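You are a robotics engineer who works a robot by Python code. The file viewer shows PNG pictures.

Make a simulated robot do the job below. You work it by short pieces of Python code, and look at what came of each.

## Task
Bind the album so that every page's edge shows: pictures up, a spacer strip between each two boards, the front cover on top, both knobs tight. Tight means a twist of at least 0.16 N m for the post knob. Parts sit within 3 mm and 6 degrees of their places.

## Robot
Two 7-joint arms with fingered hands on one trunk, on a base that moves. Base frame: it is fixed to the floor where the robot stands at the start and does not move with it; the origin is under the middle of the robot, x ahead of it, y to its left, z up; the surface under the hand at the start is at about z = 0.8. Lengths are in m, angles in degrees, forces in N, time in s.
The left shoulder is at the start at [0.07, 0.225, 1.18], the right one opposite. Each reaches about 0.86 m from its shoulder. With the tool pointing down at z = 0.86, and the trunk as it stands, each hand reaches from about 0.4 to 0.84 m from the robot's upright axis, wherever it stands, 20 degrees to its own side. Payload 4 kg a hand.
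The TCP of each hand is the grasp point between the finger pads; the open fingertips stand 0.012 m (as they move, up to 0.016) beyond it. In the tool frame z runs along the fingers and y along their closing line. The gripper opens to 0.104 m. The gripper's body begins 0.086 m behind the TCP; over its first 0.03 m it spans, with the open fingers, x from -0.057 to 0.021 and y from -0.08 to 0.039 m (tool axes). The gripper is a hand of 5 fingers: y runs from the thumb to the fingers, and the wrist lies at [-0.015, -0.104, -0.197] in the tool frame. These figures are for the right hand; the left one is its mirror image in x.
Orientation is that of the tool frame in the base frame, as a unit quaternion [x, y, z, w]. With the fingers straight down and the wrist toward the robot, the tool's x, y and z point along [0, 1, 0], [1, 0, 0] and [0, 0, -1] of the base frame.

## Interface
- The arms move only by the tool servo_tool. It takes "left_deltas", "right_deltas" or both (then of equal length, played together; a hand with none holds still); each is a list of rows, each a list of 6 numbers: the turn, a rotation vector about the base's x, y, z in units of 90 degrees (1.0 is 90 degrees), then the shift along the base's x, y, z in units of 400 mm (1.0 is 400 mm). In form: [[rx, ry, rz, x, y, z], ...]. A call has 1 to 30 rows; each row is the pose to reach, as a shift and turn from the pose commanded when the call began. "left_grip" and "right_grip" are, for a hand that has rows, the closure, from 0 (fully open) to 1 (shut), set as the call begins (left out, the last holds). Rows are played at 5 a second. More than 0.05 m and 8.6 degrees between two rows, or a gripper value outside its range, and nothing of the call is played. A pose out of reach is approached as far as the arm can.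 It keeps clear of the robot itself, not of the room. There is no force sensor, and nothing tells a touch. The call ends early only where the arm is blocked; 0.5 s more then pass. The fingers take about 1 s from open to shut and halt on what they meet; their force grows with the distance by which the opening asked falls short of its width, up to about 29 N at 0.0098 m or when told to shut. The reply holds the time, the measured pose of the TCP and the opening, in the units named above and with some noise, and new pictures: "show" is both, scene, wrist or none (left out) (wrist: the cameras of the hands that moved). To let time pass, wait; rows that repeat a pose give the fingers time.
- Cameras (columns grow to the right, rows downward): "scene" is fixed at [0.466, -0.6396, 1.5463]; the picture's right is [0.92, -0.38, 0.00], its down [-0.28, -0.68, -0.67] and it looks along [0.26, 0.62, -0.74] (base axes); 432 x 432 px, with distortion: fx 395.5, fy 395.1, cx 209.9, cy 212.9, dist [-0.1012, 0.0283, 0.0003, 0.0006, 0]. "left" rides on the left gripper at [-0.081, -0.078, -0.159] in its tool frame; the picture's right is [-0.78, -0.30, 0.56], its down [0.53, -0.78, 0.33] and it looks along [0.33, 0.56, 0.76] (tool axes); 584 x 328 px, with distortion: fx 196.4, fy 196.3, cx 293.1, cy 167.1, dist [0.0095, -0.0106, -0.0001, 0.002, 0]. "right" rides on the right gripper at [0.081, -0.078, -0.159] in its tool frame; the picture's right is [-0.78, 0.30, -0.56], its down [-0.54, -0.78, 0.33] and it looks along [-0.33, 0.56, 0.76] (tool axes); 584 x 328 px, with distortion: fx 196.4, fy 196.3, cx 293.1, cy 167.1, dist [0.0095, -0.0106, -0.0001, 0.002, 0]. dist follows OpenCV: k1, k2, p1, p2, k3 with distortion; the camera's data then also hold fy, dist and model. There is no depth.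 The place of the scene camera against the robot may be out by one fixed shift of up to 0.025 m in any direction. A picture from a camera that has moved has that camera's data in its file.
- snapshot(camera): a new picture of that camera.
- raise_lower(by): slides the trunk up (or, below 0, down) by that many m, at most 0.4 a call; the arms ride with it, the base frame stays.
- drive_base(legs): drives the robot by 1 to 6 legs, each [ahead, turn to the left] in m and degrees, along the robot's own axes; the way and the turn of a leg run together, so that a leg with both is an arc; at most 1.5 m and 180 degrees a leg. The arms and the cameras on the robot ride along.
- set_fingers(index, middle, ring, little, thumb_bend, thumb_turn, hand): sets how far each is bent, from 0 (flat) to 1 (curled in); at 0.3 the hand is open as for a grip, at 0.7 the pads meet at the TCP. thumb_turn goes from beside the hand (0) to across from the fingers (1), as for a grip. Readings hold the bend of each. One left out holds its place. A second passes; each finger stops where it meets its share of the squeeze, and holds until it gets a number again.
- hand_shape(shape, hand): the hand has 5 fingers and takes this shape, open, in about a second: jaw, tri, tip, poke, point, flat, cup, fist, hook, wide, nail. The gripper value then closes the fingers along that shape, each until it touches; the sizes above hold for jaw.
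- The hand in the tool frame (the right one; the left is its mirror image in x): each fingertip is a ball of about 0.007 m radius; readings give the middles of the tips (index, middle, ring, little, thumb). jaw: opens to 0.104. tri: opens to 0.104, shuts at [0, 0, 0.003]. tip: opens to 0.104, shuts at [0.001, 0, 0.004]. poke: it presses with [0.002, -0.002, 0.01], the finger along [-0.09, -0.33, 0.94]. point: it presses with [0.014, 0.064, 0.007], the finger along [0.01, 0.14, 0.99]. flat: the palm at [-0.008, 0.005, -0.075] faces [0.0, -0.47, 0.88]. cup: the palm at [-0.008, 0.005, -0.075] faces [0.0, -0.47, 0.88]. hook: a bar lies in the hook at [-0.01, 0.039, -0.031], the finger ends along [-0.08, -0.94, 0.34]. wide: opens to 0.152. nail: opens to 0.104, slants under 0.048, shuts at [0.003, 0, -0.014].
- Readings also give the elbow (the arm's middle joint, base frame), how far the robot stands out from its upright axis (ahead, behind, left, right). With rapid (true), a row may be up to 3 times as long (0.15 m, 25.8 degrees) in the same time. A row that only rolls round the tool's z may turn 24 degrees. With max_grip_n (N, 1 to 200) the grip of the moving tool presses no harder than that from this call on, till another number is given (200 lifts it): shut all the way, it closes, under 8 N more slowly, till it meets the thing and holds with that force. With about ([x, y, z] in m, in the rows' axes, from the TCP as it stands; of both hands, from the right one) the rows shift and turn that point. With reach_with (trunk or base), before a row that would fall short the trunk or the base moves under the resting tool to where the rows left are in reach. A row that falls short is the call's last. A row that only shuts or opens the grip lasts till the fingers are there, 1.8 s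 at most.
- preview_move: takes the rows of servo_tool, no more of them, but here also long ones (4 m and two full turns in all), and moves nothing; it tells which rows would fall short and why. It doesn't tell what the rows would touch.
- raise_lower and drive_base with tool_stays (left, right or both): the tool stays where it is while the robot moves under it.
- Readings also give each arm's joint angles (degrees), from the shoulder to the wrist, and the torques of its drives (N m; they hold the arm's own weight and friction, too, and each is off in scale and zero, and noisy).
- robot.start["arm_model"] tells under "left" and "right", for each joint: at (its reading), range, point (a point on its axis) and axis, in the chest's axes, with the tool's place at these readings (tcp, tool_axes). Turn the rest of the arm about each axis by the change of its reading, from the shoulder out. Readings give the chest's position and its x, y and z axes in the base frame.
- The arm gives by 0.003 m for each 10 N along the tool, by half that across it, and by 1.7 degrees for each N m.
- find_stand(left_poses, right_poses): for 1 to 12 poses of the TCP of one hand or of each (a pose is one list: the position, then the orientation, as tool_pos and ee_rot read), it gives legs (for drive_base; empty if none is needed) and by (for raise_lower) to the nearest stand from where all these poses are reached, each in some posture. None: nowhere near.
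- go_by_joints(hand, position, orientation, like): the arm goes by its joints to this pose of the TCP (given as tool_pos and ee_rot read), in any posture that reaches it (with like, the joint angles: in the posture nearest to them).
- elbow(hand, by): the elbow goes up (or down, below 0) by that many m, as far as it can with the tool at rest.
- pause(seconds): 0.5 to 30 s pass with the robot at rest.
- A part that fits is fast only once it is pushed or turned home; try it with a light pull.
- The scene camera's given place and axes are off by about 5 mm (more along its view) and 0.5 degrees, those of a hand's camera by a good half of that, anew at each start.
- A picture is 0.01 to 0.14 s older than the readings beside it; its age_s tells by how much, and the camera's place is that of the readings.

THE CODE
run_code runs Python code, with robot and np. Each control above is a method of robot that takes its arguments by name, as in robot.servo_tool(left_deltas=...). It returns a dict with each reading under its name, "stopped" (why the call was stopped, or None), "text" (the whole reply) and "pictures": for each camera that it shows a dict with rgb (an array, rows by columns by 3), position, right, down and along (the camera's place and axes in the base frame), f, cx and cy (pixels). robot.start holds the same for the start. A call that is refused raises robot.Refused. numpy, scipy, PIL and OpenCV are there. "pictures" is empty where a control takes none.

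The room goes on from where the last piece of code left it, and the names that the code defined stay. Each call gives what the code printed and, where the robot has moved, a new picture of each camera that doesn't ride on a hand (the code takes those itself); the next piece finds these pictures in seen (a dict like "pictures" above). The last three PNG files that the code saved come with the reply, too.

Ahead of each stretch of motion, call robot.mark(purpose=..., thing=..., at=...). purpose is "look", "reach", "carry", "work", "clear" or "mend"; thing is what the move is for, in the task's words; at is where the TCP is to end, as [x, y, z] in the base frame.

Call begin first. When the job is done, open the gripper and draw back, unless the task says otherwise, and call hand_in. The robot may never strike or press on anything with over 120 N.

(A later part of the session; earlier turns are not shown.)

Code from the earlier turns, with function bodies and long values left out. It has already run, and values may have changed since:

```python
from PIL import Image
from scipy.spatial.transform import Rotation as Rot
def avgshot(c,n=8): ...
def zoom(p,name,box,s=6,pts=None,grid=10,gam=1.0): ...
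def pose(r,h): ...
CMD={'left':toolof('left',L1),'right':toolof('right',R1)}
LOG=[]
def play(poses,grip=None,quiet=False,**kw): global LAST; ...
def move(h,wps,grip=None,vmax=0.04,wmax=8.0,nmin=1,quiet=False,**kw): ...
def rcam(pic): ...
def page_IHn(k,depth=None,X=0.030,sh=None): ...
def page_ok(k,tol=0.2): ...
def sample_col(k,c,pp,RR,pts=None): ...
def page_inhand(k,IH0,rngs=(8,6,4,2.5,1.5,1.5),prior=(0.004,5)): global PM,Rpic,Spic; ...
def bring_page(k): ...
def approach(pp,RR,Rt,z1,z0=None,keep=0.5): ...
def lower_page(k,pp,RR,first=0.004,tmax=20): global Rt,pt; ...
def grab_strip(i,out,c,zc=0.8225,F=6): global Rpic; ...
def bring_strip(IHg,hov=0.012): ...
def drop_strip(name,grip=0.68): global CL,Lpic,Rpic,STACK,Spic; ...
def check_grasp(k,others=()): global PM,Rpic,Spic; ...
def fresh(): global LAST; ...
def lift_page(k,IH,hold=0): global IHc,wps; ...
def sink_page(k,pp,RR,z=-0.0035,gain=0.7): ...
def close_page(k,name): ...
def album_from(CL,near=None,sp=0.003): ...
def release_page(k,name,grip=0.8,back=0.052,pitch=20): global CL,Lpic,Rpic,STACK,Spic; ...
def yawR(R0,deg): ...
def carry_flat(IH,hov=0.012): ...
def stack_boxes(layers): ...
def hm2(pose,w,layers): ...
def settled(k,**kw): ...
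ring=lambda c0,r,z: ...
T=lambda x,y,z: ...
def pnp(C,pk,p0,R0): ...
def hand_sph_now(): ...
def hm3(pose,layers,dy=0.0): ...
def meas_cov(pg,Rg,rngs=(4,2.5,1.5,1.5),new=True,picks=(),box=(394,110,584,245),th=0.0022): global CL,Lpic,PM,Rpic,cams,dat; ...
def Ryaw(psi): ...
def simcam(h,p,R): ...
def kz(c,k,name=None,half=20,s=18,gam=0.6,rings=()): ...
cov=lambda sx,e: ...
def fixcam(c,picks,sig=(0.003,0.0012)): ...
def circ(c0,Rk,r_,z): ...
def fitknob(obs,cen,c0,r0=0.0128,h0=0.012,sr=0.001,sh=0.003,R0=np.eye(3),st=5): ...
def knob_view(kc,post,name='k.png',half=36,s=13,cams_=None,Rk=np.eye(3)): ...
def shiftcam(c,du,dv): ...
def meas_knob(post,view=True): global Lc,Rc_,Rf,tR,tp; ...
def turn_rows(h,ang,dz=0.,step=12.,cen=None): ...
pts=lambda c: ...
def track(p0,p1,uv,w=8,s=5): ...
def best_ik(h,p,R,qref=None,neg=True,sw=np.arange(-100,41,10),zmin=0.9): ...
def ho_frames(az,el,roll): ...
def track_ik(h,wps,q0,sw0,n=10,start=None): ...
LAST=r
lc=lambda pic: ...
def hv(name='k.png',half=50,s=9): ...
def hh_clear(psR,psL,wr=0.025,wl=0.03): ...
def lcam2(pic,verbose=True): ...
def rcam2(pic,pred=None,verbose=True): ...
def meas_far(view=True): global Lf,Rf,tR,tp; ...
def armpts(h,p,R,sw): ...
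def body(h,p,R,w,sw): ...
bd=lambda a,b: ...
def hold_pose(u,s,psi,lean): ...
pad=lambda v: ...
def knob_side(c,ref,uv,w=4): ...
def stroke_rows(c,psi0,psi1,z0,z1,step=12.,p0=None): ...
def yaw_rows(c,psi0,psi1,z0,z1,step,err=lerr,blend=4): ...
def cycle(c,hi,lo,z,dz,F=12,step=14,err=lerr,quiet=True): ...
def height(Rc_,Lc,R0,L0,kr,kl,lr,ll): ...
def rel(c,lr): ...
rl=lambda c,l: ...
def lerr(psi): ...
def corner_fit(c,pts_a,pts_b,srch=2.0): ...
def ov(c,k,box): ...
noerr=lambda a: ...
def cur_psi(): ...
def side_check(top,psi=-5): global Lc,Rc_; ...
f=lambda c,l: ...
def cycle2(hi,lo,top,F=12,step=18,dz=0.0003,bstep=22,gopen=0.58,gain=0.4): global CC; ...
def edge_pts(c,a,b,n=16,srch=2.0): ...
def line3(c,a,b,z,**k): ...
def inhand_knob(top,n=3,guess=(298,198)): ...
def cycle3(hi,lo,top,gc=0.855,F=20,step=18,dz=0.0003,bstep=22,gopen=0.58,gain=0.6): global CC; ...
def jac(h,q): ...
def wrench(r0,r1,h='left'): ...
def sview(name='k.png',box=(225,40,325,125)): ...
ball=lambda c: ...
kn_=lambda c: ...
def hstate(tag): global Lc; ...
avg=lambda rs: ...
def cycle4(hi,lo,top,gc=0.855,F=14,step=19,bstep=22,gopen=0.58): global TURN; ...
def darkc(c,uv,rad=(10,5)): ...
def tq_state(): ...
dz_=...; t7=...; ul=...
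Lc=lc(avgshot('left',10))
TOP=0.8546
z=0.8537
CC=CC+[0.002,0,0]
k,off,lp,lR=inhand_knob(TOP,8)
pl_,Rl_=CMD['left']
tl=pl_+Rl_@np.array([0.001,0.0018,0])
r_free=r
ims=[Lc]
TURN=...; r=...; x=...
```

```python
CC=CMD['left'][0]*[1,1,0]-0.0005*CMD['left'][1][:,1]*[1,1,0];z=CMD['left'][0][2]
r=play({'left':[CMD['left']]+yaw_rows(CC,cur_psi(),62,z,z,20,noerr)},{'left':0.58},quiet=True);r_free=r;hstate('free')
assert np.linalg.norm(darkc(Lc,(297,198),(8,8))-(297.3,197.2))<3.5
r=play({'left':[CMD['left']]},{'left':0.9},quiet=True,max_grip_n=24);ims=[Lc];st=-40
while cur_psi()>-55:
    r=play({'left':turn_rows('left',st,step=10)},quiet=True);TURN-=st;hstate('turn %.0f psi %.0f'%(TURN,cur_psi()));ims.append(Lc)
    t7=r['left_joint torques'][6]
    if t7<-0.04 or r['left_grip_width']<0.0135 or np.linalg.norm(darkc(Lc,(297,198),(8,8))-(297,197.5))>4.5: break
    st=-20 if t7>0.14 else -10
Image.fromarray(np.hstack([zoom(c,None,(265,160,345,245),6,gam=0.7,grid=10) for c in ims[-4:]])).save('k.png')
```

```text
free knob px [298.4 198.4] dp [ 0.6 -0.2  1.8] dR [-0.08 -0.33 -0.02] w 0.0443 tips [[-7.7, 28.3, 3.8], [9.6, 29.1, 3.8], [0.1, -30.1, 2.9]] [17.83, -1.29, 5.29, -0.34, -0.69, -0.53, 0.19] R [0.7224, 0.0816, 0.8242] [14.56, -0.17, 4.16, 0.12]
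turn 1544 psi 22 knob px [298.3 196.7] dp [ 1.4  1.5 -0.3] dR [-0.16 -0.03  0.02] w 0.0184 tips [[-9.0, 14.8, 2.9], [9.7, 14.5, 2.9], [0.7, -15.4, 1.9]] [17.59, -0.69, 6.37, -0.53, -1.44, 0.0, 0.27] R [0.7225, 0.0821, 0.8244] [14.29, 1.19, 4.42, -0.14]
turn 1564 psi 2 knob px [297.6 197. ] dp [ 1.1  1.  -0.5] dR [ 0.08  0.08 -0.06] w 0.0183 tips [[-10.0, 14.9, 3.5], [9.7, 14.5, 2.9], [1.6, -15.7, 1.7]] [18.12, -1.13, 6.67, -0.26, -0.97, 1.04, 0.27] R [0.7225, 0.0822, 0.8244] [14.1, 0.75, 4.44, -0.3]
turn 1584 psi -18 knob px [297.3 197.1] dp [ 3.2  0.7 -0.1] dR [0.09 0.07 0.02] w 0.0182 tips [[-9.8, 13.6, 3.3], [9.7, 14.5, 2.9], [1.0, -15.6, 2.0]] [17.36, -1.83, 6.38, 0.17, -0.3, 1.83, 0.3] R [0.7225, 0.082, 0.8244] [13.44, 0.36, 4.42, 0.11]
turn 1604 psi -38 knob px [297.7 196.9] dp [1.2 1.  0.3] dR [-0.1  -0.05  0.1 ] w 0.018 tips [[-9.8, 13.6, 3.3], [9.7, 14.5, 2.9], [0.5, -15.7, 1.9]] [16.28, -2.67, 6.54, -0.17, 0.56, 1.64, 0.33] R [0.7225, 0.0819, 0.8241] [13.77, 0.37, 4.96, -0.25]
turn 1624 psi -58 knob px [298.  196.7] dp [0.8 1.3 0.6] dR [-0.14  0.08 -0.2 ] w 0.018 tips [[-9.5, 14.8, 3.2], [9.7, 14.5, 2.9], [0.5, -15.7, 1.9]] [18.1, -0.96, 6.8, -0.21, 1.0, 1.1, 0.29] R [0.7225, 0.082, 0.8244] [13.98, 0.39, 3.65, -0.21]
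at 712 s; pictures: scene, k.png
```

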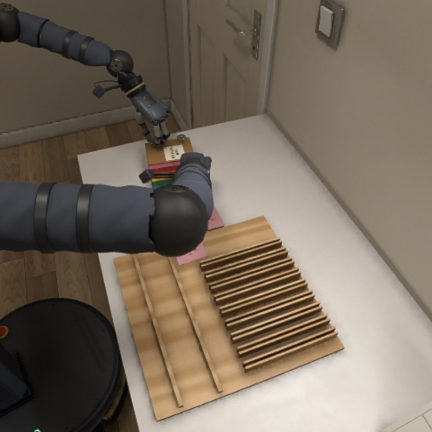

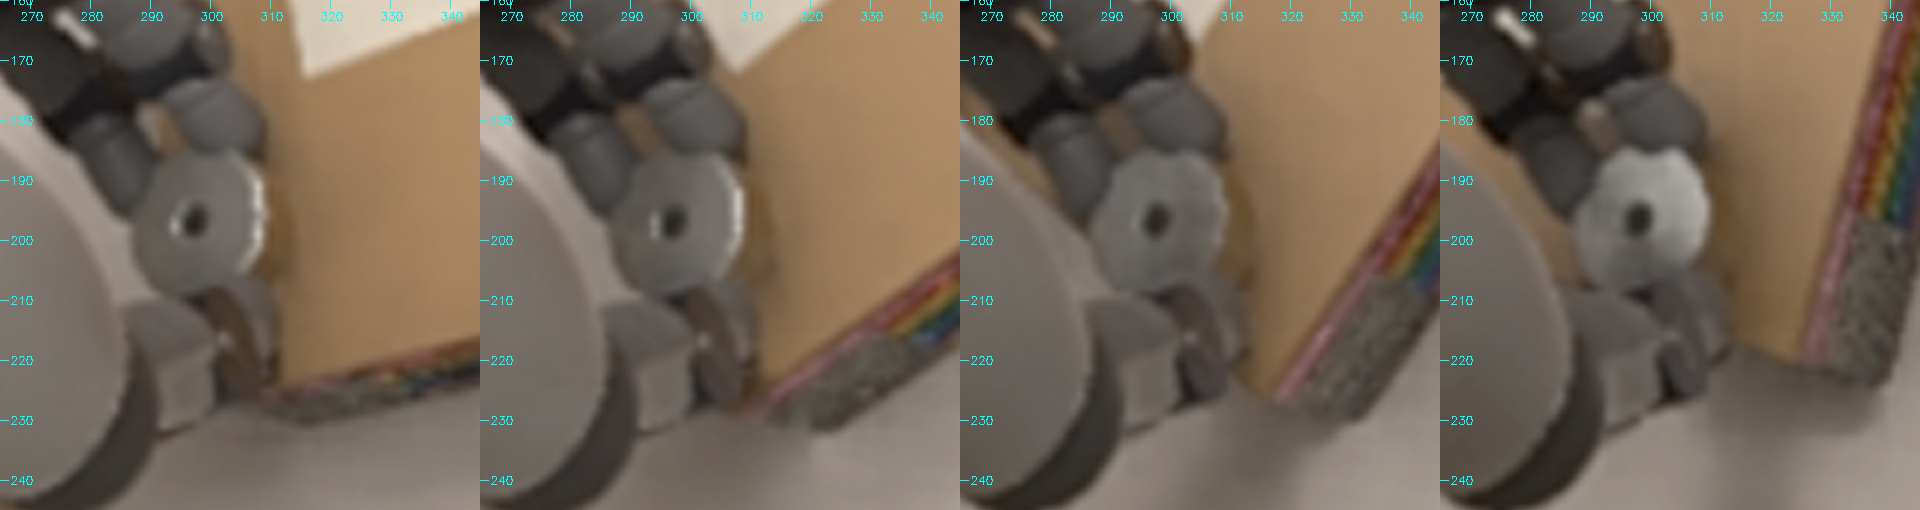

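```python
robot.mark(purpose='work',thing='near post knob',at=[0.677,0.251,0.8537])
z=0.8535
CC=CMD['left'][0]*[1,1,0]-0.0005*CMD['left'][1][:,1]*[1,1,0]
r=play({'left':[CMD['left']]+yaw_rows(CC,cur_psi(),62,z,z,20,noerr)},{'left':0.58})
Lo=hstate('open62')
Rc_=rcam(avgshot('right',6))
zoom(Rc_,'r.png',(215,25,335,120),8)
zoom(Lo,'l.png',(247,150,347,240),8)
print(inhand_knob(0.8537))
```

```text
t 715.1 stopped=None
 left p=[0.6786 0.2562 0.8547] dp=[1.9 2.9 1.2] dR=[ 0.08 -0.14  0.09] w=0.0438 q=[80.2, 22.9, -99.6, 92.1, 48.9, -97.3, 123.1] elbow=[0.4451, 0.4178, 1.1256]
open62 knob px [299.5 199.6] dp [1.9 2.9 1.2] dR [ 0.08 -0.14  0.09] w 0.0438 tips [[-8.9, 28.7, 4.7], [8.6, 27.9, 3.4], [0.4, -29.7, 2.1]] [17.39, -1.19, 5.12, -0.35, -0.67, -0.38, 0.2] R [0.7222, 0.0817, 0.8244] [13.95, 0.9, 3.95, -0.07]
(array([0.6767, 0.2527, 0.8537]), array([-0.0005, -0.0009, -0.    ]), array([0.6773, 0.2536, 0.8554]), array([[-0.8835,  0.4685,  0.0031],
       [ 0.4685,  0.8835,  0.0007],
       [-0.0024,  0.0021, -1.    ]]))
at 715 s; pictures: scene, r.png, l.png
```

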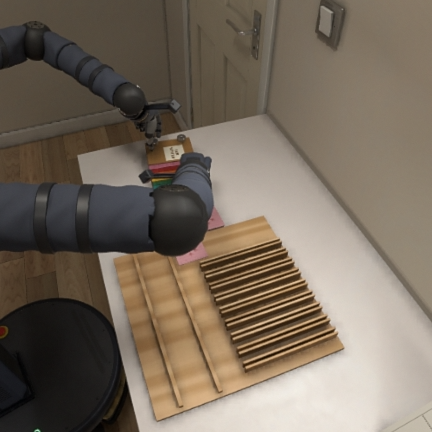

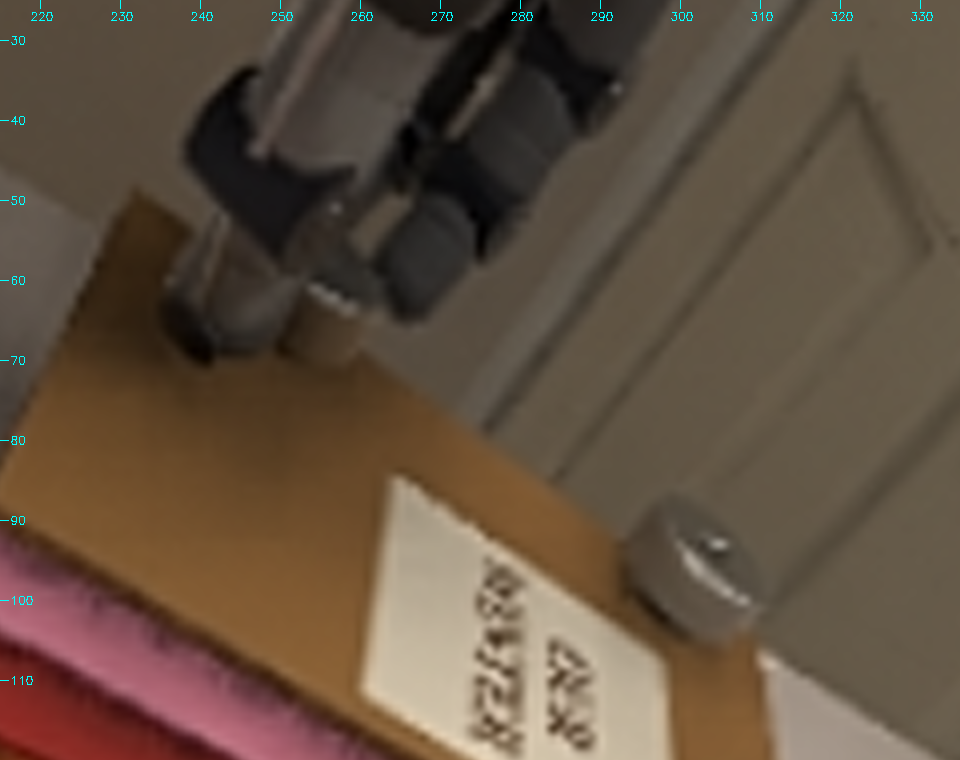

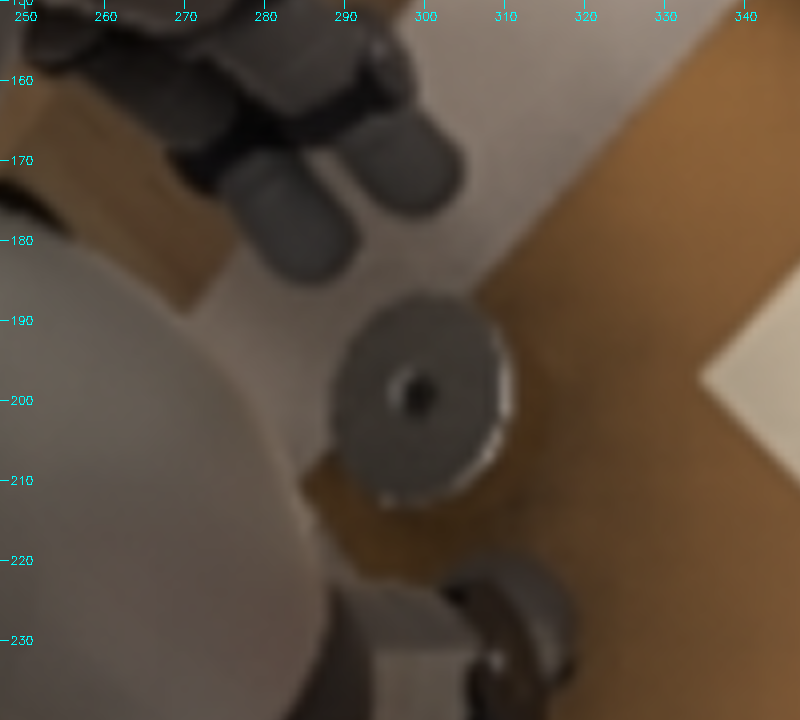

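```python
r=play({'left':[CMD['left']]},{'left':0.9},max_grip_n=24,quiet=True)
hstate('closed')
for i in range(3):
    r=play({'left':turn_rows('left',-36,step=14)},quiet=True);TURN+=36
    hstate('psi %.0f'%cur_psi())
    if r['left_joint torques'][6]<0.12: break
print(TURN)
```

```text
closed knob px [298.6 198.2] dp [ 2.3 -0.6  1.3] dR [-0.03 -0.11 -0.24] w 0.0186 tips [[-10.2, 14.3, 2.6], [9.1, 13.9, 3.6], [-1.1, -17.4, 2.0]] [18.21, 0.14, 5.26, -1.06, -1.26, -1.26, 0.21] R [0.7222, 0.0815, 0.8244] [13.93, 0.89, 4.08, -0.51]
psi 26 knob px [298.7 197.9] dp [1.3 0.5 0.4] dR [ 0.13 -0.22  0.24] w 0.0163 tips [[-9.1, 14.0, 3.7], [9.1, 15.1, 3.9], [-0.3, -18.4, 2.4]] [15.67, 0.98, 4.87, -0.9, -0.83, -0.7, 0.14] R [0.722, 0.0817, 0.8243] [13.73, 0.76, 4.49, -0.8]
psi -10 knob px [298.6 197.6] dp [1.2 0.6 0.4] dR [ 0.07 -0.09 -0.07] w 0.0163 tips [[-9.1, 14.0, 3.7], [9.1, 15.1, 3.9], [0.5, -17.4, 2.8]] [15.21, 1.15, 4.97, -1.33, -0.68, -0.08, 0.09] R [0.722, 0.0819, 0.8242] [13.9, 1.26, 4.44, -0.81]
1696.0
at 720 s; pictures: scene
```

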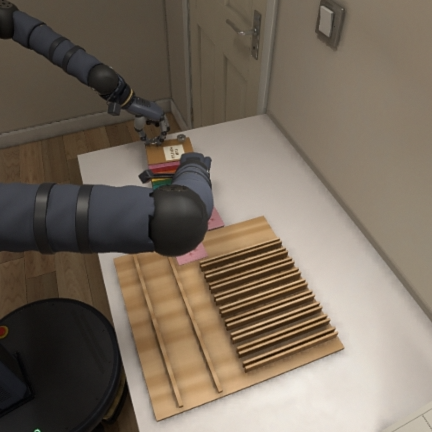

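```python
for i in range(2):
    r=play({'left':turn_rows('left',-12,step=8)},quiet=True);TURN+=12
    hstate('psi %.0f'%cur_psi())
    if r['left_joint torques'][6]<-0.04: break
print(TURN)
```

```text
psi -22 knob px [298.2 197.7] dp [1.  0.2 0.3] dR [ 0.03 -0.25  0.24] w 0.0165 tips [[-9.1, 14.0, 3.7], [9.1, 15.1, 3.9], [0.5, -17.4, 2.8]] [15.54, 0.39, 4.82, -1.4, -0.25, 0.34, 0.14] R [0.7222, 0.0819, 0.8241] [14.13, 0.47, 4.03, -0.38]
psi -34 knob px [298.3 198. ] dp [1.6 0.4 0.2] dR [ 0.21 -0.15  0.1 ] w 0.0162 tips [[-9.1, 14.0, 3.7], [9.0, 14.9, 2.1], [0.2, -18.5, 2.9]] [16.4, -0.9, 5.19, -1.81, -0.24, 0.96, 0.11] R [0.7224, 0.081, 0.8244] [13.69, 0.86, 4.71, -0.48]
1720.0
at 722 s; pictures: scene
```

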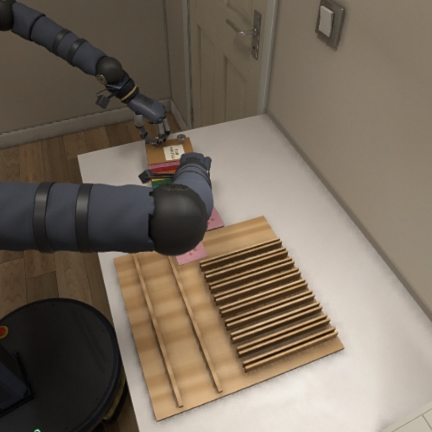

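```python
for r in LOG[-70:]:
    if 'left_joint torques' not in r: continue
    p,R=pose(r,'left')
    print('t %.1f psi %.1f z %.4f w %.4f'%(r['t'],np.degrees(np.arctan2(R[1,1],R[0,1])),p[2],r['left_grip_width']),'xy',p[:2].round(4),r['left_joint torques'],r['left_joint angles'][4:],[(np.array(r['left_fingertips'][i])*1e3).round(1).tolist() for i in (4,)])
Rc_=rcam(avgshot('right',8))
zoom(Rc_,'r.png',(215,25,335,120),8)
zoom(Lc,'l.png',(247,150,347,240),8)
```

```text
, -69.6, -74.4] [[6.1, -12.8, 1.3]]
t 581.7 psi 81.9 z 0.8531 w 0.0428 xy [0.7769 0.2326] [19.89, -2.26, 3.61, -0.02, -0.79, -0.45, 0.18] [45.5, -98.8, 117.3] [[0.2, -29.8, 3.3]]
t 583.1 psi 81.7 z 0.8544 w 0.0428 xy [0.7678 0.2341] [20.02, -2.43, 3.9, -0.14, -0.73, -0.31, 0.2] [45.4, -100.3, 118.7] [[0.2, -29.8, 3.3]]
t 584.4 psi 82.2 z 0.8528 w 0.0200 xy [0.768  0.2323] [20.99, -0.45, 3.67, -0.04, -1.18, -0.91, 0.24] [45.5, -100.5, 118.9] [[-0.3, -15.9, 2.5]]
t 587.0 psi -76.1 z 0.8559 w 0.0115 xy [0.7662 0.2325] [18.98, -1.76, 4.08, 1.04, 1.24, -0.14, 0.35] [112.0, -67.5, -72.4] [[1.6, -14.1, 2.7]]
t 591.1 psi 15.1 z 0.8538 w 0.0437 xy [0.7532 0.2329] [17.76, -0.17, 5.55, 0.77, -0.98, 0.37, 0.29] [41.4, -67.1, 73.1] [[0.5, -31.4, 2.2]]
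t 592.3 psi 15.1 z 0.8541 w 0.0437 xy [0.753  0.2378] [18.72, -0.1, 5.67, 0.76, -0.91, 0.42, 0.26] [41.8, -66.8, 72.5] [[0.5, -31.4, 2.2]]
t 593.7 psi 15.0 z 0.8524 w 0.0177 xy [0.7538 0.2365] [19.76, 0.11, 6.07, -0.24, -1.35, 0.25, 0.23] [41.7, -66.8, 72.5] [[-0.2, -14.8, 2.2]]
t 594.8 psi 6.8 z 0.8531 w 0.0168 xy [0.753  0.2375] [17.49, 0.02, 5.11, 0.79, -0.43, 0.42, 0.13] [44.2, -60.7, 64.4] [[-2.2, -15.5, 2.3]]
t 596.1 psi -0.5 z 0.8532 w 0.0171 xy [0.7542 0.2391] [16.58, -0.86, 5.22, 1.41, -0.22, 0.79, 0.14] [47.5, -55.6, 55.6] [[-2.5, -16.0, 2.5]]
t 597.3 psi -10.5 z 0.8536 w 0.0174 xy [0.7543 0.2365] [18.11, 0.9, 6.0, 0.28, -0.81, 0.85, -0.11] [54.5, -49.2, 41.9] [[-2.5, -16.0, 2.5]]
t 600.6 psi -11.0 z 0.8551 w 0.0466 xy [0.7546 0.238 ] [18.11, -0.74, 5.88, 0.41, -0.43, 0.92, 0.24] [55.0, -49.0, 41.2] [[-0.8, -31.0, 3.5]]
t 603.9 psi 85.8 z 0.8754 w 0.0467 xy [0.6743 0.2511] [17.56, -0.67, 5.28, 0.19, -0.53, -0.76, 0.17] [57.8, -109.9, 139.2] [[-0.8, -31.0, 3.5]]
t 605.5 psi 84.0 z 0.8569 w 0.0467 xy [0.6746 0.2507] [17.59, -0.74, 4.88, -0.05, -0.65, -0.54, 0.23] [58.1, -106.0, 139.4] [[-0.8, -31.0, 3.5]]
t 606.9 psi 84.0 z 0.8569 w 0.0199 xy [0.6746 0.2506] [18.22, -0.62, 4.88, -0.26, -0.52, -0.74, 0.22] [58.1, -106.0, 139.4] [[1.3, -17.8, 2.9]]
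t 610.8 psi -117.8 z 0.8558 w 0.0175 xy [0.6733 0.2483] [18.93, 0.65, 4.23, -0.55, 0.62, -0.27, 0.25] [123.2, -85.1, -103.5] [[1.3, -17.8, 2.9]]
t 615.6 psi 81.9 z 0.8570 w 0.0431 xy [0.6754 0.2509] [17.27, -0.52, 4.92, -0.24, -0.35, -0.78, 0.18] [61.7, -101.9, 139.7] [[-0.1, -29.8, 2.8]]
t 617.3 psi 82.2 z 0.8559 w 0.0190 xy [0.6751 0.2501] [17.76, 0.26, 4.54, -0.93, -0.34, -0.95, 0.16] [61.9, -102.1, 139.9] [[0.0, -17.8, 3.4]]
t 621.5 psi -117.9 z 0.8567 w 0.0183 xy [0.6756 0.2496] [20.62, -1.07, 5.24, 0.03, 1.7, 0.01, 0.21] [125.6, -84.7, -104.5] [[0.8, -19.3, 2.3]]
t 626.8 psi 82.0 z 0.8555 w 0.0429 xy [0.6758 0.2507] [18.42, -0.69, 5.18, -0.52, -0.48, -0.75, 0.19] [62.0, -102.1, 139.7] [[-0.1, -30.3, 3.1]]
t 628.3 psi 82.0 z 0.8551 w 0.0199 xy [0.6763 0.2504] [17.26, 0.13, 4.55, -0.88, -0.28, -0.68, 0.15] [61.8, -101.9, 139.8] [[-0.8, -16.0, 2.2]]
t 633.3 psi -118.0 z 0.8552 w 0.0201 xy [0.6753 0.2507] [19.41, -2.3, 5.19, 0.6, 2.13, 0.2, 0.18] [125.7, -84.8, -105.0] [[-0.2, -17.2, 2.8]]
t 637.9 psi 82.0 z 0.8566 w 0.0442 xy [0.6749 0.2513] [17.31, -1.43, 4.72, -0.94, -0.65, -0.59, 0.29] [61.8, -101.3, 139.8] [[0.0, -30.1, 2.2]]
t 640.8 psi 81.9 z 0.8550 w 0.0208 xy [0.6757 0.2509] [17.59, 1.09, 4.46, -1.31, -0.55, -1.15, 0.18] [62.0, -101.5, 139.8] [[0.2, -17.2, 1.8]]
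t 644.8 psi -118.0 z 0.8542 w 0.0219 xy [0.6748 0.2493] [18.93, 0.02, 4.25, -0.54, 0.83, -0.51, 0.28] [125.4, -84.8, -104.7] [[0.2, -17.2, 1.8]]
t 650.4 psi 82.2 z 0.8554 w 0.0418 xy [0.6757 0.2502] [17.64, -0.61, 4.98, -0.37, -0.43, -0.76, 0.17] [62.0, -101.7, 139.9] [[0.0, -29.8, 3.0]]
t 652.3 psi 82.2 z 0.8550 w 0.0204 xy [0.6756 0.2498] [18.1, 0.04, 4.36, -1.7, -1.1, -1.29, 0.27] [62.2, -102.0, 139.8] [[-1.1, -17.3, 2.8]]
t 656.2 psi -117.8 z 0.8544 w 0.0205 xy [0.6743 0.2515] [19.43, -2.29, 4.75, -0.09, 1.48, -0.02, 0.18] [125.8, -84.2, -104.8] [[0.2, -17.5, 1.8]]
t 662.1 psi 81.9 z 0.8556 w 0.0439 xy [0.6748 0.2518] [17.94, -0.42, 4.97, -0.54, -0.51, -0.71, 0.2] [61.5, -101.8, 139.7] [[0.7, -30.0, 3.7]]
t 664.4 psi 81.9 z 0.8553 w 0.0195 xy [0.6743 0.2515] [18.79, -0.06, 5.07, -0.88, -0.66, -1.25, 0.22] [61.7, -102.0, 139.6] [[0.1, -16.4, 2.4]]
t 668.6 psi -117.9 z 0.8545 w 0.0184 xy [0.6743 0.2495] [19.45, 0.35, 4.4, -0.81, 0.74, -0.33, 0.26] [124.7, -84.6, -104.5] [[0.1, -16.4, 2.4]]
t 673.0 psi 82.0 z 0.8539 w 0.0434 xy [0.6744 0.2513] [18.58, -1.53, 4.75, -0.54, -0.61, -0.52, 0.18] [61.4, -101.8, 139.5] [[0.0, -28.9, 2.6]]
t 674.3 psi 82.0 z 0.8540 w 0.0195 xy [0.6752 0.2517] [18.23, -0.05, 4.67, -1.51, -0.9, -1.52, 0.2] [61.3, -101.7, 139.6] [[-0.3, -17.8, 1.7]]
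t 677.3 psi -58.1 z 0.8532 w 0.0164 xy [0.6745 0.2493] [16.9, 1.4, 5.04, -2.02, -0.21, 0.42, 0.14] [112.1, -36.5, -37.3] [[0.4, -18.1, 2.0]]
t 679.1 psi -78.2 z 0.8530 w 0.0161 xy [0.6744 0.2514] [17.91, -0.54, 5.72, -1.2, 0.83, 0.48, 0.16] [122.7, -53.0, -65.7] [[1.9, -18.0, 2.5]]
t 684.3 psi 44.8 z 0.8538 w 0.0444 xy [0.6783 0.2497] [16.88, -0.25, 5.37, -0.33, -0.83, -0.26, 0.2] [45.8, -87.2, 112.5] [[-0.1, -30.7, 3.6]]
t 686.9 psi 44.8 z 0.8546 w 0.0444 xy [0.6775 0.2512] [17.2, -0.28, 5.46, -0.04, -0.83, -0.36, 0.2] [45.8, -87.0, 112.2] [[-0.1, -30.7, 3.6]]
t 689.2 psi 44.8 z 0.8541 w 0.0172 xy [0.6775 0.2515] [17.8, -0.9, 5.94, 0.15, -0.95, 0.04, 0.28] [45.7, -86.9, 112.3] [[-0.1, -16.1, 2.4]]
t 691.3 psi 25.0 z 0.8542 w 0.0175 xy [0.6787 0.2524] [17.23, -1.28, 6.24, 0.37, -0.99, 0.72, 0.27] [42.4, -73.2, 96.9] [[-1.0, -17.2, 2.6]]
t 692.9 psi 4.9 z 0.8543 w 0.0169 xy [0.6784 0.2526] [15.94, -0.81, 5.56, -0.92, -1.03, 0.37, 0.24] [43.4, -56.8, 78.5] [[-0.4, -16.3, 2.1]]
t 695.0 psi -14.8 z 0.8543 w 0.0173 xy [0.6789 0.2528] [16.61, -2.04, 6.35, -0.45, -0.53, 1.24, 0.29] [53.1, -40.6, 54.5] [[0.4, -16.6, 2.7]]
t 696.5 psi -24.7 z 0.8532 w 0.0173 xy [0.6789 0.253 ] [17.08, -0.53, 5.94, -0.58, -0.17, 0.88, 0.19] [63.0, -33.1, 38.5] [[0.4, -16.6, 2.7]]
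t 698.3 psi -35.2 z 0.8525 w 0.0172 xy [0.6759 0.2528] [16.23, -1.49, 5.55, -0.76, -0.04, 0.91, 0.31] [79.9, -28.0, 15.3] [[0.4, -16.6, 2.7]]
t 700.2 psi -55.0 z 0.8531 w 0.0168 xy [0.6774 0.2536] [17.03, -1.43, 6.28, -0.99, 0.4, 1.52, 0.3] [107.9, -36.1, -32.2] [[-0.1, -16.9, 2.1]]
t 704.0 psi 62.0 z 0.8555 w 0.0443 xy [0.6774 0.2522] [17.83, -1.29, 5.29, -0.34, -0.69, -0.53, 0.19] [49.7, -96.9, 123.8] [[0.1, -30.1, 2.9]]
t 705.8 psi 61.9 z 0.8551 w 0.0191 xy [0.6774 0.2519] [18.12, 0.67, 5.24, -0.21, -0.7, -1.22, 0.13] [49.7, -97.0, 123.8] [[-1.4, -16.1, 2.2]]
t 707.8 psi 22.0 z 0.8534 w 0.0184 xy [0.6782 0.2539] [17.59, -0.69, 6.37, -0.53, -1.44, 0.0, 0.27] [42.2, -71.0, 94.1] [[0.7, -15.4, 1.9]]
t 708.8 psi 1.9 z 0.8532 w 0.0183 xy [0.6779 0.2534] [18.12, -1.13, 6.67, -0.26, -0.97, 1.04, 0.27] [44.1, -55.2, 75.1] [[1.6, -15.7, 1.7]]
t 709.8 psi -18.0 z 0.8536 w 0.0182 xy [0.68   0.2531] [17.36, -1.83, 6.38, 0.17, -0.3, 1.83, 0.3] [55.3, -38.6, 49.6] [[1.0, -15.6, 2.0]]
t 711.1 psi -37.9 z 0.8540 w 0.0180 xy [0.678  0.2534] [16.28, -2.67, 6.54, -0.17, 0.56, 1.64, 0.33] [85.6, -27.3, 7.0] [[0.5, -15.7, 1.9]]
t 712.0 psi -58.2 z 0.8543 w 0.0180 xy [0.6776 0.2537] [18.1, -0.96, 6.8, -0.21, 1.0, 1.1, 0.29] [110.5, -38.7, -38.0] [[0.5, -15.7, 1.9]]
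t 715.1 psi 62.1 z 0.8547 w 0.0438 xy [0.6786 0.2562] [17.39, -1.19, 5.12, -0.35, -0.67, -0.38, 0.2] [48.9, -97.3, 123.1] [[0.4, -29.7, 2.1]]
t 716.4 psi 61.8 z 0.8548 w 0.0186 xy [0.679  0.2527] [18.21, 0.14, 5.26, -1.06, -1.26, -1.26, 0.21] [49.0, -97.2, 123.0] [[-1.1, -17.4, 2.0]]
t 718.5 psi 26.2 z 0.8539 w 0.0163 xy [0.678  0.2538] [15.67, 0.98, 4.87, -0.9, -0.83, -0.7, 0.14] [41.8, -74.3, 97.7] [[-0.3, -18.4, 2.4]]
t 719.9 psi -10.1 z 0.8539 w 0.0163 xy [0.6779 0.2539] [15.21, 1.15, 4.97, -1.33, -0.68, -0.08, 0.09] [49.0, -45.3, 60.4] [[0.5, -17.4, 2.8]]
t 721.1 psi -21.8 z 0.8538 w 0.0165 xy [0.6777 0.2535] [15.54, 0.39, 4.82, -1.4, -0.25, 0.34, 0.14] [58.4, -35.5, 43.7] [[0.5, -17.4, 2.8]]
t 722.0 psi -33.9 z 0.8537 w 0.0162 xy [0.6783 0.2537] [16.4, -0.9, 5.19, -1.81, -0.24, 0.96, 0.11] [77.4, -28.8, 17.4] [[0.2, -18.5, 2.9]]
at 722 s; pictures: r.png, l.png
```

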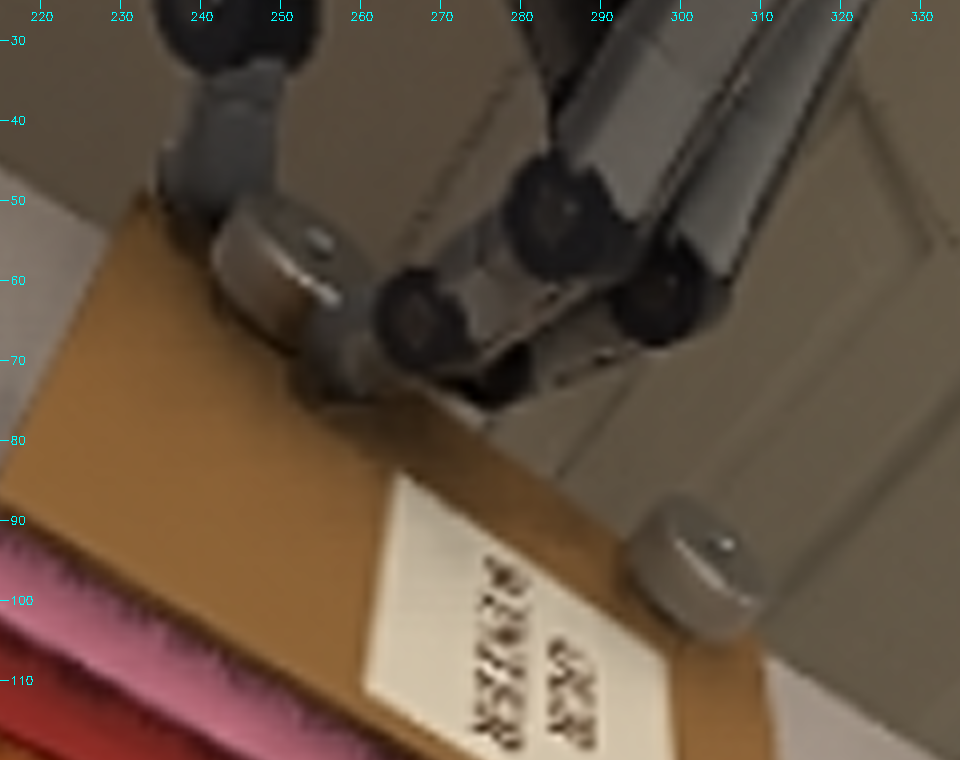

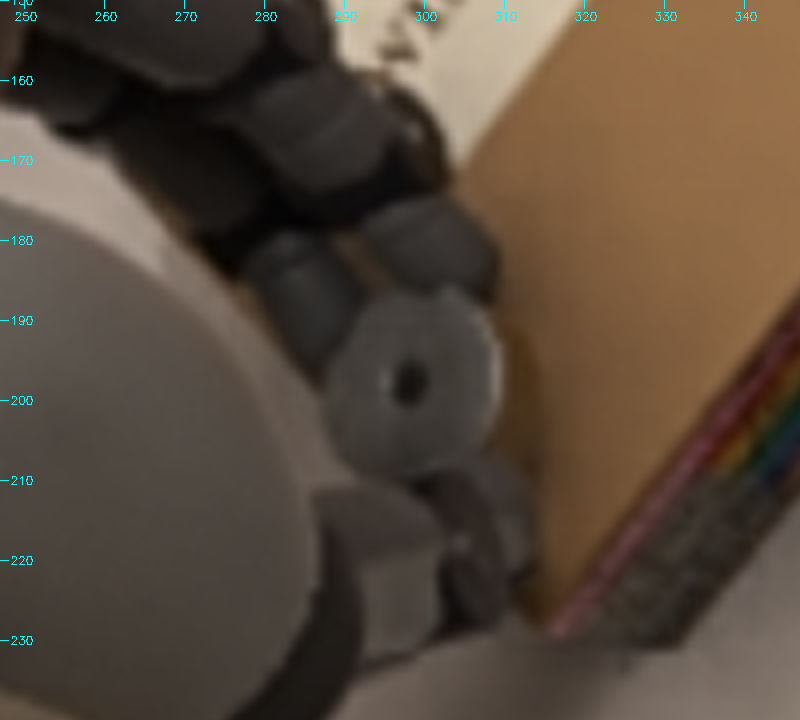

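```python
r=play({'left':turn_rows('left',-24,step=12)},quiet=True);TURN+=24
hstate('psi %.0f'%cur_psi())
Rc_=rcam(avgshot('right',8))
zoom(Rc_,'r.png',(215,25,335,120),8)
```

```text
psi -58 knob px [297.1 198.3] dp [0.8 0.4 0.3] dR [ 0.    0.   -0.06] w 0.0164 tips [[-8.5, 13.0, 3.6], [10.1, 15.0, 4.7], [1.6, -17.2, 2.7]] [16.66, -0.41, 5.73, -0.55, 0.45, 0.72, 0.3] R [0.7225, 0.0811, 0.8244] [13.9, 0.23, 4.47, -0.55]
at 723 s; pictures: scene, r.png
```

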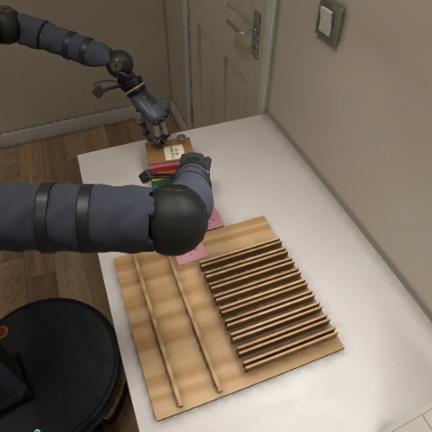

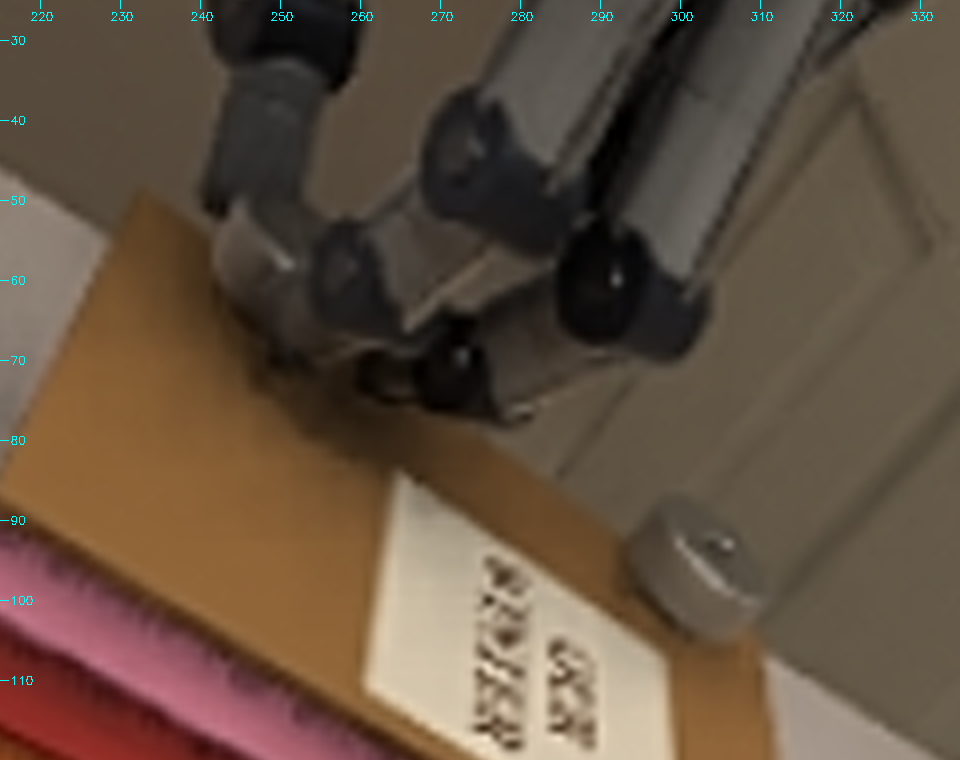

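```python
z=0.8533
CC=CMD['left'][0]*[1,1,0]-0.0005*CMD['left'][1][:,1]*[1,1,0]+[0,-0.0007,0]
r=play({'left':[CMD['left']]+yaw_rows(CC,cur_psi(),66,z,z,20,noerr)},{'left':0.58},quiet=True)
Lo=hstate('open')
k,off,lp,lR=inhand_knob(0.8537);print(k,off)
assert np.linalg.norm(off)<0.005
r=play({'left':[CMD['left']]},{'left':0.9},max_grip_n=24,quiet=True)
hstate('closed')
for a in (46,40,38):
    r=play({'left':turn_rows('left',-a,step=16)},quiet=True);TURN+=a
    hstate('psi %.0f'%cur_psi())
    if r['left_joint torques'][6]<0.04 or r['left_fingertips'][4][0]<-0.002: break
print(TURN)
Rc_=rcam(avgshot('right',8))
zoom(Rc_,'r.png',(215,25,335,120),8)
```

```text
open knob px [298.9 196.4] dp [ 1.6  1.5 -0.4] dR [-0.18 -0.31  0.1 ] w 0.0441 tips [[-9.8, 28.9, 4.2], [9.1, 28.9, 3.5], [-0.4, -30.1, 3.1]] [17.14, -0.92, 5.38, -0.3, -0.67, -0.56, 0.27] R [0.7235, 0.082, 0.8241] [14.18, 0.51, 4.53, -0.22]
[0.6782 0.2547 0.8537] [ 0.0015  0.0013 -0.    ]
closed knob px [298.8 195.8] dp [ 0.1  1.6 -2.4] dR [-0.14 -0.09 -0.13] w 0.0171 tips [[-8.6, 15.8, 4.1], [9.5, 14.1, 3.4], [0.9, -14.6, 1.9]] [18.48, -1.15, 5.56, 0.28, -0.92, -0.26, 0.29] R [0.7235, 0.0819, 0.8242] [14.36, 0.61, 4.84, 0.2]
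psi 20 knob px [299.1 196.2] dp [ 2.6  2.6 -1.6] dR [ 0.    0.   -0.05] w 0.0171 tips [[-8.6, 15.8, 4.1], [9.5, 14.1, 3.4], [-0.6, -15.5, 1.7]] [16.18, -2.19, 6.19, 0.68, -0.89, 0.81, 0.31] R [0.7237, 0.0818, 0.8242] [13.86, 0.13, 4.24, 0.55]
psi -20 knob px [300.  195.3] dp [ 2.1  2.5 -0.7] dR [-0.07  0.09  0.21] w 0.0169 tips [[-8.0, 17.1, 3.8], [9.8, 10.3, 1.5], [-6.3, -15.7, 1.1]] [15.64, -2.2, 6.15, 1.06, 0.19, 1.98, 0.15] R [0.7237, 0.0817, 0.8238] [14.11, -0.26, 4.79, 0.2]
1830.0
at 731 s; pictures: scene, r.png
```

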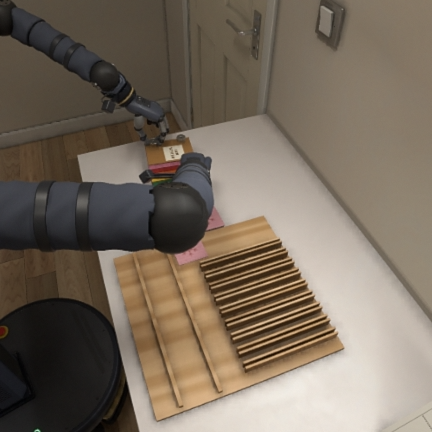

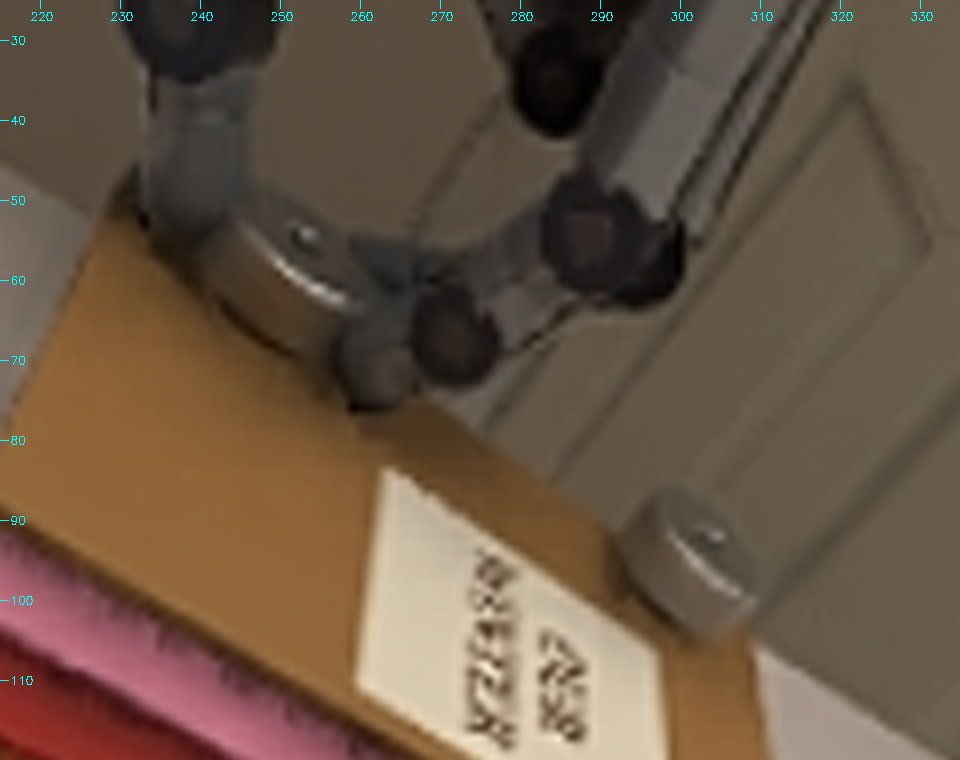

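```python
print(LAST['text'])
zoom(Lc,'l.png',(247,150,347,240),8)
ref=[r for r in LOG if abs(r['t']-709.8)<0.2][0]
wrench(ref,LAST)
ref=[r for r in LOG if abs(r['t']-721.1)<0.2][0]
wrench(ref,LAST)
a=[r for r in LOG if abs(r['t']-597.3)<0.2][0];b=[r for r in LOG if abs(r['t']-600.6)<0.2][0]
wrench(b,a)
for r in LOG[-75:]:
    if 590<r['t']<601: print(r['t'],[(np.array(r['left_fingertips'][i])*1e3).round(1).tolist() for i in (0,1,4)],{k:v for k,v in r.items() if 'bend' in k or 'finger' in k and 'tips' not in k})
```

```text
t: 730.7
left_tool_pos: [0.6788, 0.2559, 0.8526]
left_ee_rot: [0.818, 0.575, -0.001, 0.0]
left_grip_width: 0.0169
left_shape: tri
left_bend: [0.62, 0.69, 1.0, 1.0, 0.63, 0.99]
left_fingertips: [[-0.008, 0.0171, 0.0038], [0.0098, 0.0103, 0.0015], [0.0249, -0.0052, -0.0645], [0.037, -0.006, -0.0707], [-0.0063, -0.0157, 0.0011]]
left_joint angles: [89.0, 42.0, -112.2, 100.4, 57.0, -37.4, 45.9]
left_joint torques: [15.64, -2.2, 6.15, 1.06, 0.19, 1.98, 0.15]
left_elbow: [0.3779, 0.5047, 1.1699]
right_tool_pos: [0.7237, 0.0817, 0.8238]
right_ee_rot: [0.188, 0.973, 0.13, 0.024]
right_grip_width: 0.0033
right_shape: tip
right_bend: [0.69, 0.93, 0.95, 0.96, 0.69, 1.0]
right_fingertips: [[0.0011, 0.0072, 0.0044], [-0.0076, -0.0022, -0.0464], [-0.0247, -0.0068, -0.0556], [-0.0357, -0.0074, -0.0623], [0.0002, -0.0091, 0.003]]
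right_joint angles: [86.5, 34.4, -120.7, 90.0, 79.0, -5.1, 8.2]
right_joint torques: [14.11, -0.26, 4.79, 0.2, -0.13, 0.06, -0.05]
right_elbow: [0.5696, -0.2988, 1.1537]
left joints allow a turn about the tool's z of: [10.0, -160.0]
trunk travel left (down, up): [-0.675, 0.265]
robot x, y, heading: [0.1456, 0.0186, 11.7]
stands out: [0.631, 0.27, 0.509, 0.477]
chest position: [0.1444, 0.0162, 1.1807]
chest axes: [[0.9792, 0.2029, 0.0003], [-0.2029, 0.9792, -0.0003], [-0.0003, 0.0003, 1.0]]
  dtq [-1.72 -0.37 -0.23  0.89  0.49  0.15 -0.15] F [-2.  -1.  -0.8] Mz -0.23 +- 0.08
  dtq [ 0.1  -2.59  1.33  2.46  0.44  1.64  0.01] F [ 0.2 -6.   0.9] Mz -0.29 +- 0.08
  dtq [ 0.    1.64  0.12 -0.13 -0.38 -0.07 -0.35] F [-0.2  2.1  0.6] Mz -0.36 +- 0.08
591.1 [[-9.5, 30.5, 3.7], [9.3, 29.7, 4.3], [0.5, -31.4, 2.2]] {'left_bend': [0.52, 0.53, 0.95, 0.96, 0.53, 1.0], 'right_bend': [0.67, 0.93, 0.95, 0.96, 0.69, 1.0]}
592.3 [[-9.5, 30.5, 3.7], [9.3, 29.7, 4.3], [0.5, -31.4, 2.2]] {'left_bend': [0.52, 0.53, 0.95, 0.96, 0.53, 1.0], 'right_bend': [0.67, 0.93, 0.95, 0.96, 0.69, 1.0]}
593.7 [[-8.4, 15.1, 2.8], [9.5, 15.2, 3.0], [-0.2, -14.8, 2.2]] {'left_bend': [0.64, 0.64, 0.99, 1.0, 0.63, 1.0], 'right_bend': [0.67, 0.93, 0.95, 0.96, 0.69, 1.0]}
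594.8 [[-9.6, 15.6, 3.7], [10.0, 13.8, 3.1], [-2.2, -15.5, 2.3]] {'left_bend': [0.64, 0.65, 1.0, 1.0, 0.63, 1.0], 'right_bend': [0.67, 0.93, 0.95, 0.96, 0.68, 1.0]}
596.1 [[-9.6, 15.6, 3.7], [9.4, 15.4, 3.4], [-2.5, -16.0, 2.5]] {'left_bend': [0.64, 0.65, 1.0, 1.0, 0.63, 1.0], 'right_bend': [0.67, 0.93, 0.95, 0.96, 0.69, 1.0]}
597.3 [[-9.6, 15.6, 3.7], [9.4, 15.4, 3.4], [-2.5, -16.0, 2.5]] {'left_bend': [0.65, 0.64, 1.0, 1.0, 0.63, 1.0], 'right_bend': [0.67, 0.93, 0.95, 0.96, 0.68, 1.0]}
600.6 [[-8.8, 30.0, 3.9], [9.0, 29.0, 3.6], [-0.8, -31.0, 3.5]] {'left_bend': [0.53, 0.52, 0.96, 0.97, 0.51, 1.0], 'right_bend': [0.67, 0.93, 0.95, 0.96, 0.7, 1.0]}
at 731 s; pictures: l.png
```

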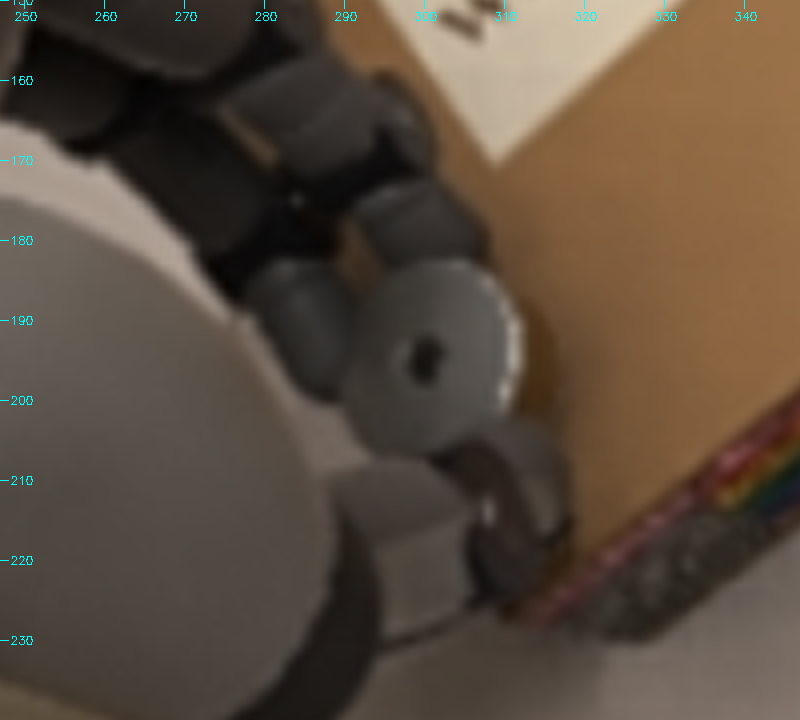

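```python
rs=[robot.snapshot(camera='left') for i in range(3)]
print(rs[0].keys())
print([r.get('left_joint torques') for r in rs],[r.get('t') for r in rs])
```

```text
dict_keys(['stopped', 'text', 'taken', 'pictures'])
[None, None, None] [None, None, None]
at 731 s; pictures: none, as the robot has not moved
```

```python
r_t=LAST
r_o=play({'left':[CMD['left']]},{'left':0.6},quiet=True)
Lo=hstate('open')
wrench(r_o,r_t)
k,off,lp,lR=inhand_knob(0.8537);print(k,off,lp)
Rc_=rcam(avgshot('right',8))
zoom(Rc_,'r.png',(215,25,335,120),8)
zoom(Lo,'l.png',(247,150,347,240),8)
```

```text
open knob px [298.9 195.8] dp [ 0.3  1.9 -1.2] dR [-0.16  0.03 -0.04] w 0.04 tips [[-9.1, 27.9, 4.4], [7.6, 28.3, 4.6], [-1.1, -28.9, 3.2]] [15.72, -0.33, 5.73, -0.72, -0.37, 0.77, 0.26] R [0.7233, 0.0794, 0.8254] [14.39, 0.05, 5.02, -0.43]
  dtq [-0.08 -1.87  0.42  1.78  0.56  1.21 -0.11] F [-0.7 -4.1  0.4] Mz -0.35 +- 0.08
[0.6779 0.2529 0.8537] [ 0.0013 -0.002  -0.    ] [0.6766 0.2549 0.8537]
at 732 s; pictures: scene, r.png, l.png
```

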